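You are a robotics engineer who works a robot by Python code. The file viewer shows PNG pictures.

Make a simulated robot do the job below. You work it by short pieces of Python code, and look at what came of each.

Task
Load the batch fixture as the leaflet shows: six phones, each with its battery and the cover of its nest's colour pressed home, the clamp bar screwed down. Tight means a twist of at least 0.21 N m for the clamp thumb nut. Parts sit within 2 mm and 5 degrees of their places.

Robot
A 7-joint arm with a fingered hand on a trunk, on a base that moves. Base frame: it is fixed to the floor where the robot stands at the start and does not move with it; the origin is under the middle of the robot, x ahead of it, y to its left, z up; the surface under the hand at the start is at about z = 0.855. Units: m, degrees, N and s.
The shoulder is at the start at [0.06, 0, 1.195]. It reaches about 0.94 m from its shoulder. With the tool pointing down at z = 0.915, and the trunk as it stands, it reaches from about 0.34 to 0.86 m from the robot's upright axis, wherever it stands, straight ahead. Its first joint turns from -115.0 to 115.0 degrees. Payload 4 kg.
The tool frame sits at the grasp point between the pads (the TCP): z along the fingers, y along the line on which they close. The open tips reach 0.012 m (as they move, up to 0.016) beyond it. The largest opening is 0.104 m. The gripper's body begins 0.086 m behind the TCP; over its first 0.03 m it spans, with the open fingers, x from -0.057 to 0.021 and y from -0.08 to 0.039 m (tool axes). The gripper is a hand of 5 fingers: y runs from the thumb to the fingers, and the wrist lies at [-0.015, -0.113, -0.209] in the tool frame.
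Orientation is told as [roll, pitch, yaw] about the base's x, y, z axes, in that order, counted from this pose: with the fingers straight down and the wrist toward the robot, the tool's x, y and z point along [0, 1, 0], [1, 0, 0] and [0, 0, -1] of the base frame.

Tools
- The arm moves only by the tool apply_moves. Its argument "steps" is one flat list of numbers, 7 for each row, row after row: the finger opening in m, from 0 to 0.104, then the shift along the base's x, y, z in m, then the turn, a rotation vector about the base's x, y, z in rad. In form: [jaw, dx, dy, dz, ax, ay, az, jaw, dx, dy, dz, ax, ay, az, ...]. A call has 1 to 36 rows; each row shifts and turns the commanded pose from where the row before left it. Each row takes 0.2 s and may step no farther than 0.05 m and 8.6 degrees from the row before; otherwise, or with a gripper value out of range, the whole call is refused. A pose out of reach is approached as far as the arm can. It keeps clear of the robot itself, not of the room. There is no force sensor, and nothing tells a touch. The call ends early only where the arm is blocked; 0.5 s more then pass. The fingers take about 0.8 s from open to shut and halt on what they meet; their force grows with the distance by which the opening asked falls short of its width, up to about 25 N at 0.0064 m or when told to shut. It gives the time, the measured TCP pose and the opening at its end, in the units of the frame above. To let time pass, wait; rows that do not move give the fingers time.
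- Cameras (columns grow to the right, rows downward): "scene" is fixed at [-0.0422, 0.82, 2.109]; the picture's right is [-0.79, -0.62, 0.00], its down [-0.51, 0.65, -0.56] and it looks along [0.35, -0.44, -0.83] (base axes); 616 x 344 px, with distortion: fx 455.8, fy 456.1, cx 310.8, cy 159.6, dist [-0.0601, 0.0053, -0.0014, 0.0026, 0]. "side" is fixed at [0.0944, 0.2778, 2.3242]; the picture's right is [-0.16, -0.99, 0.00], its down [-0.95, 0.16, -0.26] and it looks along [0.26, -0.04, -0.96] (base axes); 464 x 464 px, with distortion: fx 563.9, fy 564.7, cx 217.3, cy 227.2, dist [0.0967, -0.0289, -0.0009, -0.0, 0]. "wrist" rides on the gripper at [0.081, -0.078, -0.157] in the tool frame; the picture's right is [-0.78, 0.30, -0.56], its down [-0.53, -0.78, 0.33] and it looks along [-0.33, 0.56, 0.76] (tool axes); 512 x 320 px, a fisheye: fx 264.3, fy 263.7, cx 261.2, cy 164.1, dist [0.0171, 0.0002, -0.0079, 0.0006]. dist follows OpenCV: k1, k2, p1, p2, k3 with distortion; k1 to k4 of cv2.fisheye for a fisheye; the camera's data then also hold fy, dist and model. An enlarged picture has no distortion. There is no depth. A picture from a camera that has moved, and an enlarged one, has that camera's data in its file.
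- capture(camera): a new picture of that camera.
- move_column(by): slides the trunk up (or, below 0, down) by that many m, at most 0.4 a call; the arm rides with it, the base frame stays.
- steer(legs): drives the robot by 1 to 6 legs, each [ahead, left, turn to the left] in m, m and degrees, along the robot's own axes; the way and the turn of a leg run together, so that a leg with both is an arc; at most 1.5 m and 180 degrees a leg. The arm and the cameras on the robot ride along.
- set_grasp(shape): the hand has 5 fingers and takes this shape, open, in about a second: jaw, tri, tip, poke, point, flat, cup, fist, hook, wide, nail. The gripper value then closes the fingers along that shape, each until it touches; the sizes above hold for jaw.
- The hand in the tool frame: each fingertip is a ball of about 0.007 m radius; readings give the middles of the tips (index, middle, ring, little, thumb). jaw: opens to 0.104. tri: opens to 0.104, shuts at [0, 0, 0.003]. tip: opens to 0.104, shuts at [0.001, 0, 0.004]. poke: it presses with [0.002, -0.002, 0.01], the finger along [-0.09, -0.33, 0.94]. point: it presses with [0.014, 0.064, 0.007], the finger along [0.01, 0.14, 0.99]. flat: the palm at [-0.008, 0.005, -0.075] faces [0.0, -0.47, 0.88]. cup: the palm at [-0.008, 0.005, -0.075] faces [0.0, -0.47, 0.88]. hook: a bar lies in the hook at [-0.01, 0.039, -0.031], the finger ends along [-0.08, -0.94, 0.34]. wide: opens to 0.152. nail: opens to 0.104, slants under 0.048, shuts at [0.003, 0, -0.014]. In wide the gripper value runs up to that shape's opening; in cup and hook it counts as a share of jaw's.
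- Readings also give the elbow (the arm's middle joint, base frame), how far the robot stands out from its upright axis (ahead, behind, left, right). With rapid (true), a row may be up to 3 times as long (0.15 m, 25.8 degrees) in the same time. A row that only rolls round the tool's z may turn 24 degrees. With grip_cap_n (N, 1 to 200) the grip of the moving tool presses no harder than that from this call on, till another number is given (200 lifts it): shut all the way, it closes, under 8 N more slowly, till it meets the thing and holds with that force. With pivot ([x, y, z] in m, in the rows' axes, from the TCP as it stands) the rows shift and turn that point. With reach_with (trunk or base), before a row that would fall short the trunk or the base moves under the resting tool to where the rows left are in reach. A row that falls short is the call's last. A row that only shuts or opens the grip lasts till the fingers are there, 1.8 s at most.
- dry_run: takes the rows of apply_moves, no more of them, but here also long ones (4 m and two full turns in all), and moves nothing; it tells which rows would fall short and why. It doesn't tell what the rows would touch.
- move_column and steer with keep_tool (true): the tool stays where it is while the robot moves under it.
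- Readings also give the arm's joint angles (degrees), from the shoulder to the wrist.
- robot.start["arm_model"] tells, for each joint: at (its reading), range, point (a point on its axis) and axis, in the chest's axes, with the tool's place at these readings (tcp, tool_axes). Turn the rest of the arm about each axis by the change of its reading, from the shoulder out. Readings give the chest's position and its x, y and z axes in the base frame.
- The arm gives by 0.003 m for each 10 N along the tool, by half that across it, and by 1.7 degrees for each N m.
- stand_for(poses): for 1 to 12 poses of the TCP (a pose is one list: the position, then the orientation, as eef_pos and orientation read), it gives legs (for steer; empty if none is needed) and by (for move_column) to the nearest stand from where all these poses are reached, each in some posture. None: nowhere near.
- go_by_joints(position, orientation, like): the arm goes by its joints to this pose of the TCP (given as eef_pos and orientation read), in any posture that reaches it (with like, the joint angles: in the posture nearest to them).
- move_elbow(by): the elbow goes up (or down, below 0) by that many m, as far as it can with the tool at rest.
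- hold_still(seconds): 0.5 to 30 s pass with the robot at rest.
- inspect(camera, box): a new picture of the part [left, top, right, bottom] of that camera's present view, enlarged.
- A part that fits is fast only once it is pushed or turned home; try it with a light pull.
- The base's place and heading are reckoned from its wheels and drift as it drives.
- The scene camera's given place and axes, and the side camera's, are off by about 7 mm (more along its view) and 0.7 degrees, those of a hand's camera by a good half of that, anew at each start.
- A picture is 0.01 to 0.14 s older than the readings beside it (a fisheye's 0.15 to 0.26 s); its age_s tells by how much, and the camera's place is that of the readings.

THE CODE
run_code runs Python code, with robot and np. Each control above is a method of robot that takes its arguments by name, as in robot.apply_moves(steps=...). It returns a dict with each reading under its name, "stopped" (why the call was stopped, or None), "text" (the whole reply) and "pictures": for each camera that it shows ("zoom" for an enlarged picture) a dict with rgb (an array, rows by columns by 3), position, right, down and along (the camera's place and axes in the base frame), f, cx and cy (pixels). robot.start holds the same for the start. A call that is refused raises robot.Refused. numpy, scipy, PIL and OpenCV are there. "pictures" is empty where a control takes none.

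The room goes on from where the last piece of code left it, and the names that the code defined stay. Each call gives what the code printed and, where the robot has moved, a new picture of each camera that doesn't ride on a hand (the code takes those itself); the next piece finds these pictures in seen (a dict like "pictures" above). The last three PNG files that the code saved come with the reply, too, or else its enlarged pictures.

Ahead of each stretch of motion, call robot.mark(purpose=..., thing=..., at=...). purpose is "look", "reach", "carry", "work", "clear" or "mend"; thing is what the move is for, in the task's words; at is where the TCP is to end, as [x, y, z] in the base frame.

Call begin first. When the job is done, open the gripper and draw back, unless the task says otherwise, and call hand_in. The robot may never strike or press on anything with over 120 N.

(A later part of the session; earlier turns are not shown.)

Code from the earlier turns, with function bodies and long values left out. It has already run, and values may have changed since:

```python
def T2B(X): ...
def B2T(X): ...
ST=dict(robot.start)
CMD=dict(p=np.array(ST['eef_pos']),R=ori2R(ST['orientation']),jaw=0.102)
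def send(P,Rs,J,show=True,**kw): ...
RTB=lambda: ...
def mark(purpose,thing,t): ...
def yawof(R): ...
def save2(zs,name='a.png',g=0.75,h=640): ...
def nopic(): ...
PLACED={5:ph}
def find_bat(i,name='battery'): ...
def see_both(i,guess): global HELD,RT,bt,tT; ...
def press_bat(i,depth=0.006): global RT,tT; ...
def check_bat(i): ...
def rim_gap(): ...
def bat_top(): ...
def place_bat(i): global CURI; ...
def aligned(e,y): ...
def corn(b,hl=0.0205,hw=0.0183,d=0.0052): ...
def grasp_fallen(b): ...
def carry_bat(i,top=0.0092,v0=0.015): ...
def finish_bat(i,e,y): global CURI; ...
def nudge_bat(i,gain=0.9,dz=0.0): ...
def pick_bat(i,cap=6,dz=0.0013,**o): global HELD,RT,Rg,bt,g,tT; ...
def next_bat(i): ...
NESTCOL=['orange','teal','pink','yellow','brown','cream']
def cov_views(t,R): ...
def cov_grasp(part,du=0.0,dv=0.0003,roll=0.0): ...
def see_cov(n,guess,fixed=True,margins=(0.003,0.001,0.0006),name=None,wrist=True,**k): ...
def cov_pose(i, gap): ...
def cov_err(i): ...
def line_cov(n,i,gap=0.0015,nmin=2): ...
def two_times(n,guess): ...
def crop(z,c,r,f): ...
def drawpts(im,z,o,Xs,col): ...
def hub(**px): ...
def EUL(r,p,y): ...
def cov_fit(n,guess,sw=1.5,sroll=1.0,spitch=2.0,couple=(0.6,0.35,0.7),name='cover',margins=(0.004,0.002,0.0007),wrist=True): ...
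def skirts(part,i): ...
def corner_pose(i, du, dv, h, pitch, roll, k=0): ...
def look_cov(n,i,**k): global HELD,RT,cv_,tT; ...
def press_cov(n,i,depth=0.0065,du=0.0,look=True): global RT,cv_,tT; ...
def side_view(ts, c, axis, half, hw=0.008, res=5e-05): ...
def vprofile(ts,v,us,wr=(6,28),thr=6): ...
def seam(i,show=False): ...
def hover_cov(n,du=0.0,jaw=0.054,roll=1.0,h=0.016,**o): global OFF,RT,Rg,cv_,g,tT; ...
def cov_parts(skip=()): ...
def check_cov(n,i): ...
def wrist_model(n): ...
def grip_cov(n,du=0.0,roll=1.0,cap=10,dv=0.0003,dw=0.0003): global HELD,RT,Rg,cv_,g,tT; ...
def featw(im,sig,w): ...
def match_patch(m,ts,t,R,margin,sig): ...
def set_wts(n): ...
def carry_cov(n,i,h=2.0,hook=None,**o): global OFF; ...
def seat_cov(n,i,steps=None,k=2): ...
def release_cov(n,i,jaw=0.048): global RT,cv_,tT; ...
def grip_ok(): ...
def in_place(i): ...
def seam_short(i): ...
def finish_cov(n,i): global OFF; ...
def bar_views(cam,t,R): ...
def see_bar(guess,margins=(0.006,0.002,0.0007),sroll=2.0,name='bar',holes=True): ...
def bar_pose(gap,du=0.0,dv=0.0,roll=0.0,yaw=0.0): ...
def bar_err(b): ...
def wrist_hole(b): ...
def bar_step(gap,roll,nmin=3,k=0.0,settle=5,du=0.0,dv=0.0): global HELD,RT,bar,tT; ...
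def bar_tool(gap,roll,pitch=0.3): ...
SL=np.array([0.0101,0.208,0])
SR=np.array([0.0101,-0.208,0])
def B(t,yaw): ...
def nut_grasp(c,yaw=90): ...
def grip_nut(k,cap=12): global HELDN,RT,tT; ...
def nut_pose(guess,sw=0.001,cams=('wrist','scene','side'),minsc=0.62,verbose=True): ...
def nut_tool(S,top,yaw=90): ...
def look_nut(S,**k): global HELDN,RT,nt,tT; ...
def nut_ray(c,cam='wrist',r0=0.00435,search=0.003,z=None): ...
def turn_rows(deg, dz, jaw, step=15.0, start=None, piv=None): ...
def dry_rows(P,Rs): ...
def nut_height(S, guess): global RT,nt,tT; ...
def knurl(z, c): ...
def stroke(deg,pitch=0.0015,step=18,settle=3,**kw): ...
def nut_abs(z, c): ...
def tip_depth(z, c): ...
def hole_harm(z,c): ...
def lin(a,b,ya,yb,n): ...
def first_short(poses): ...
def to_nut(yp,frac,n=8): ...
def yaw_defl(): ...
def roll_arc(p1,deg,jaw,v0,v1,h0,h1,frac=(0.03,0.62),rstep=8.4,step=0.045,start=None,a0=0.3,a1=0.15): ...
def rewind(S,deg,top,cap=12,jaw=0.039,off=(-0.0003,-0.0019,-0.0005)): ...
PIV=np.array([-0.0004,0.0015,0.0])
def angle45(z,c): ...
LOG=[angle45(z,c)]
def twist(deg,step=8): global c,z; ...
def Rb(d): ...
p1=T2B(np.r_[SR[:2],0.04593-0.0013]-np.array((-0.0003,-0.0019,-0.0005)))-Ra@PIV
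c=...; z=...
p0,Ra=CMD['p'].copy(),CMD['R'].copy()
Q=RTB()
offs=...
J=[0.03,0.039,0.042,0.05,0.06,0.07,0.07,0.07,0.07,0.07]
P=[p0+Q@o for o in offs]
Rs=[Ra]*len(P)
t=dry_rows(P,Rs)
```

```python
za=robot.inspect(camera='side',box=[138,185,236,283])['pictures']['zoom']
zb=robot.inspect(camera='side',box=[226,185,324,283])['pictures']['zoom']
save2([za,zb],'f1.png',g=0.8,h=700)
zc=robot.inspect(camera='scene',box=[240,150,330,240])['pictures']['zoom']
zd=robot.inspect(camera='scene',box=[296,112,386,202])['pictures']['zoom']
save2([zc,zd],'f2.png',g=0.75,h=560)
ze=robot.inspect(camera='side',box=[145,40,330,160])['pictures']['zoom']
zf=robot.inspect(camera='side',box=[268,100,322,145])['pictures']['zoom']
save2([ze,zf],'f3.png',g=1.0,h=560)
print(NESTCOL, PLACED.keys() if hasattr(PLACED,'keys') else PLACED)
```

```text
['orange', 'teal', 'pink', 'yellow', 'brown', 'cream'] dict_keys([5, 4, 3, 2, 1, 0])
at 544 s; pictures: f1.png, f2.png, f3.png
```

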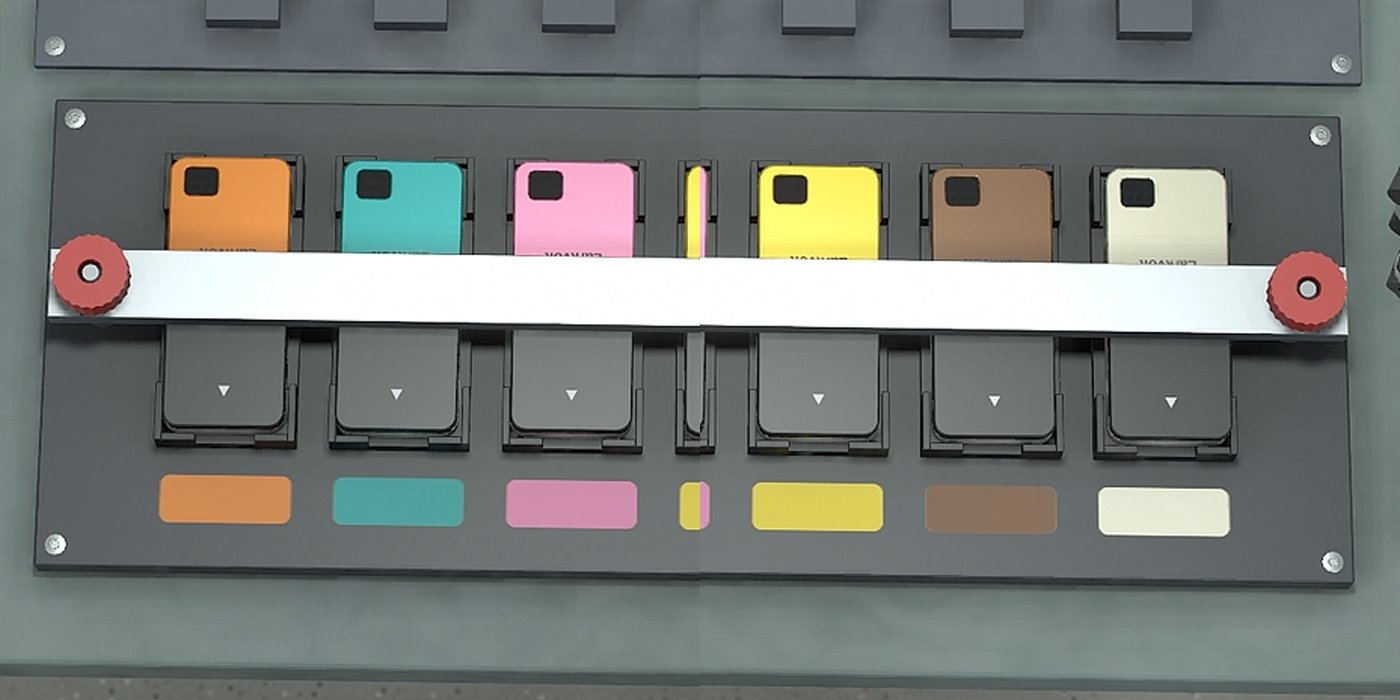

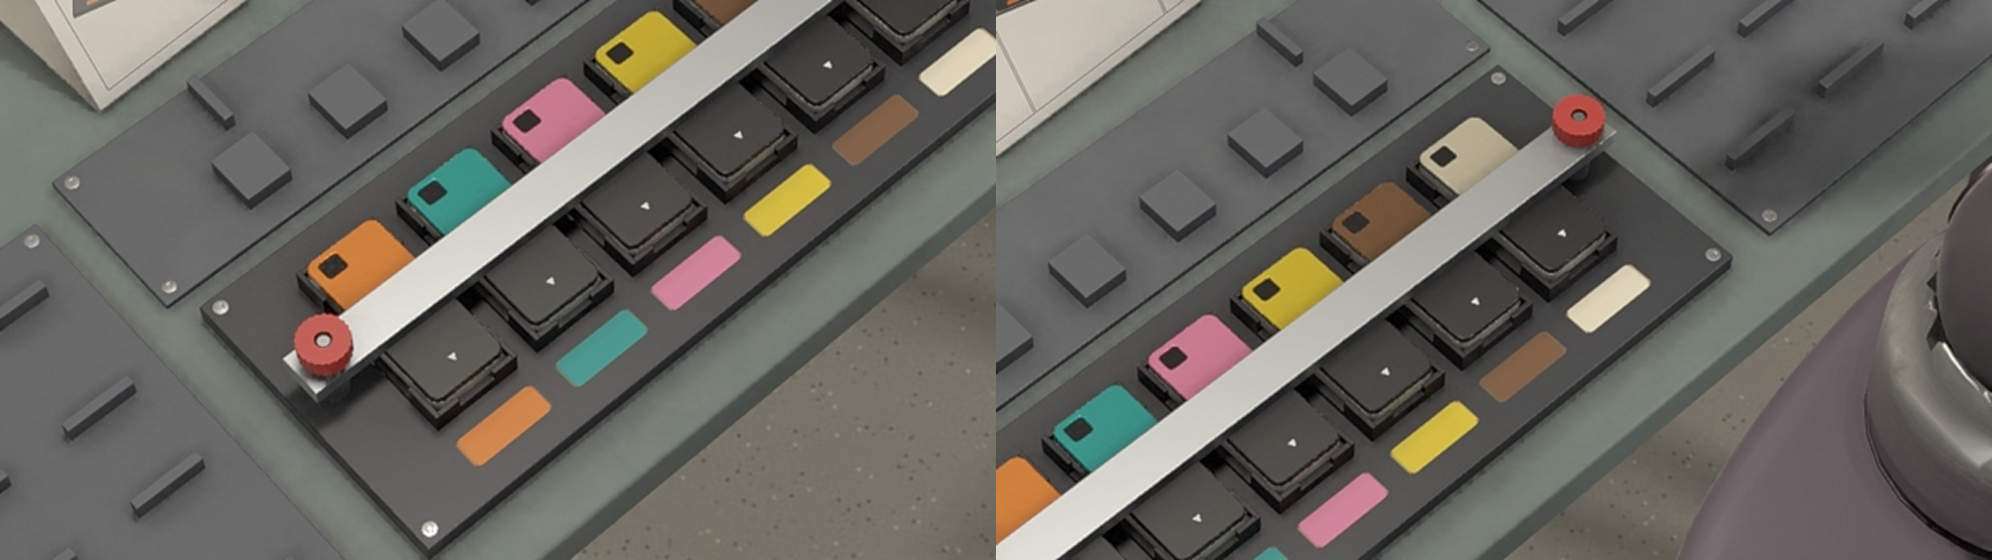

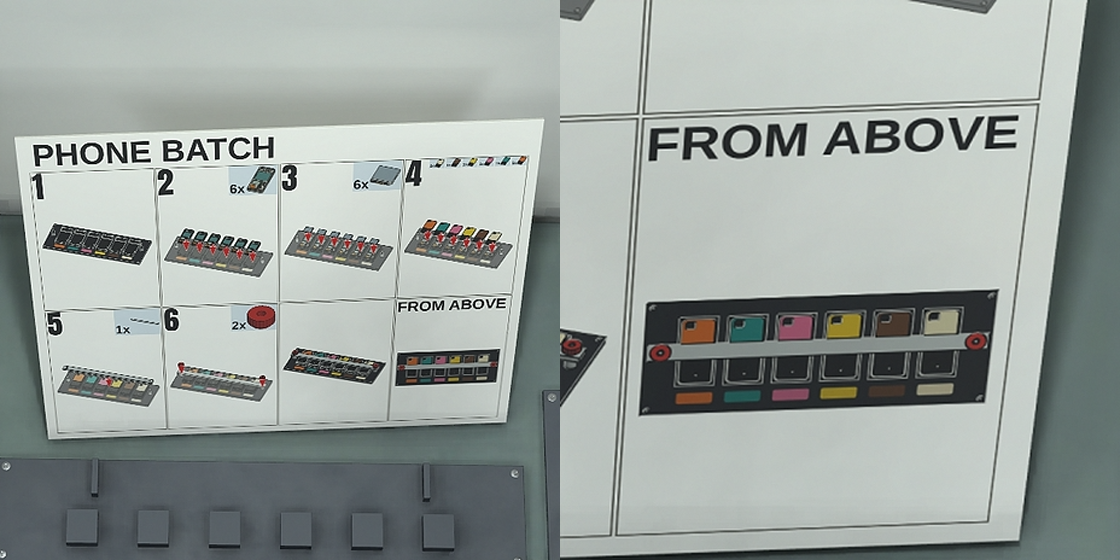

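```python
for i,n in enumerate(NESTCOL):
    try: check_cov(n,i)
    except Exception as e: print(n,'fit failed',repr(e))
try: see_bar(bar_pose(-0.0244),margins=(0.004,0.002,0.0007),holes=False)
except Exception as e: print('bar',repr(e))
for S in (SL,SR):
    try: print(nut_pose(np.r_[S[:2],0.046],sw=0.005,cams=('scene','side'),minsc=0.4))
    except Exception as e: print('nut',repr(e))
print({i:(np.round(PLACED[i][0]*1e3,1),round(float(yawof(PLACED[i][1])),1)) for i in PLACED})
try: nopic()
except Exception as e: print(e)
```

```text
check orange t [ 10.28 160.43  20.61] rpy [-0.67  0.24  0.23] wobble [-0. -0. -0.] sd [0.12 0.07 0.33 1.01 0.29 0.1 ] max 2.04 sc0 sc1 sc3 sc4 sc5 si0 si1 si3 si4 si5
check teal t [ 9.95 96.65 20.57] rpy [-1.34 -0.09 -0.37] wobble [-0. -0.  0.] sd [0.11 0.07 0.34 1.16 0.32 0.09] max 2.34 sc0 sc1 sc3 sc4 sc5 si0 si1 si3 si4 si5
check pink t [10.49 32.71 20.56] rpy [-0.75  0.32 -0.04] wobble [-0. -0.  0.] sd [0.11 0.08 0.31 1.04 0.26 0.11] max 1.82 sc0 sc1 sc3 sc4 sc5 si0 si1 si2 si3 si4
check yellow t [  9.98 -31.46  20.28] rpy [-1.11 -0.15 -0.01] wobble [-0. -0.  0.] sd [0.1  0.09 0.3  1.09 0.29 0.1 ] max 2.26 sc0 sc1 sc3 sc4 sc5 si0 si1 si3 si4 si5
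check brown t [ 10.37 -95.75  20.24] rpy [-1.19  0.22  0.29] wobble [-0. -0. -0.] sd [0.14 0.1  0.32 1.22 0.31 0.13] max 2.02 sc0 sc1 sc3 sc4 sc5 si0 si1
check cream t [  10.43 -160.54   20.69] rpy [-0.53 -0.1   0.15] wobble [-0.  0. -0.] sd [0.11 0.1  0.28 1.02 0.27 0.12] max 1.61 sc0 sc1 sc3 sc4 sc5 si0 si1 si3 si4 si5
bar t [ 9.84  0.03 30.12] rpy [-0.    1.12 -0.05] n 13 ['sc', 'si'] med/max 0.07 0.22 sd [0.09 0.07 0.2 ] [0.05 0.41 0.02]
nut top [ 10.13 207.99  45.64] [('scene', 0.85, np.float64(4.24)), ('side', 0.94, np.float64(4.29))]
[0.0101 0.208  0.0456]
nut top [  10.13 -207.95   46.04] [('scene', 0.78, np.float64(4.27)), ('side', 0.94, np.float64(4.3))]
[ 0.0101 -0.2079  0.046 ]
{5: (array([   9.8, -159.9,   18.3]), 0.1), 4: (array([ 10.3, -96.3,  18.4]), 0.2), 3: (array([  9.8, -32.3,  18.1]), 0.0), 2: (array([10.3, 31.5, 18.1]), 0.1), 1: (array([ 9.8, 95.3, 18.4]), 0.0), 0: (array([ 10.1, 159.4,  18.5]), 0.1)}
at 544 s; pictures: a.png
```

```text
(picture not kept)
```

Request:
hand_in()

```text
Handed in.
```

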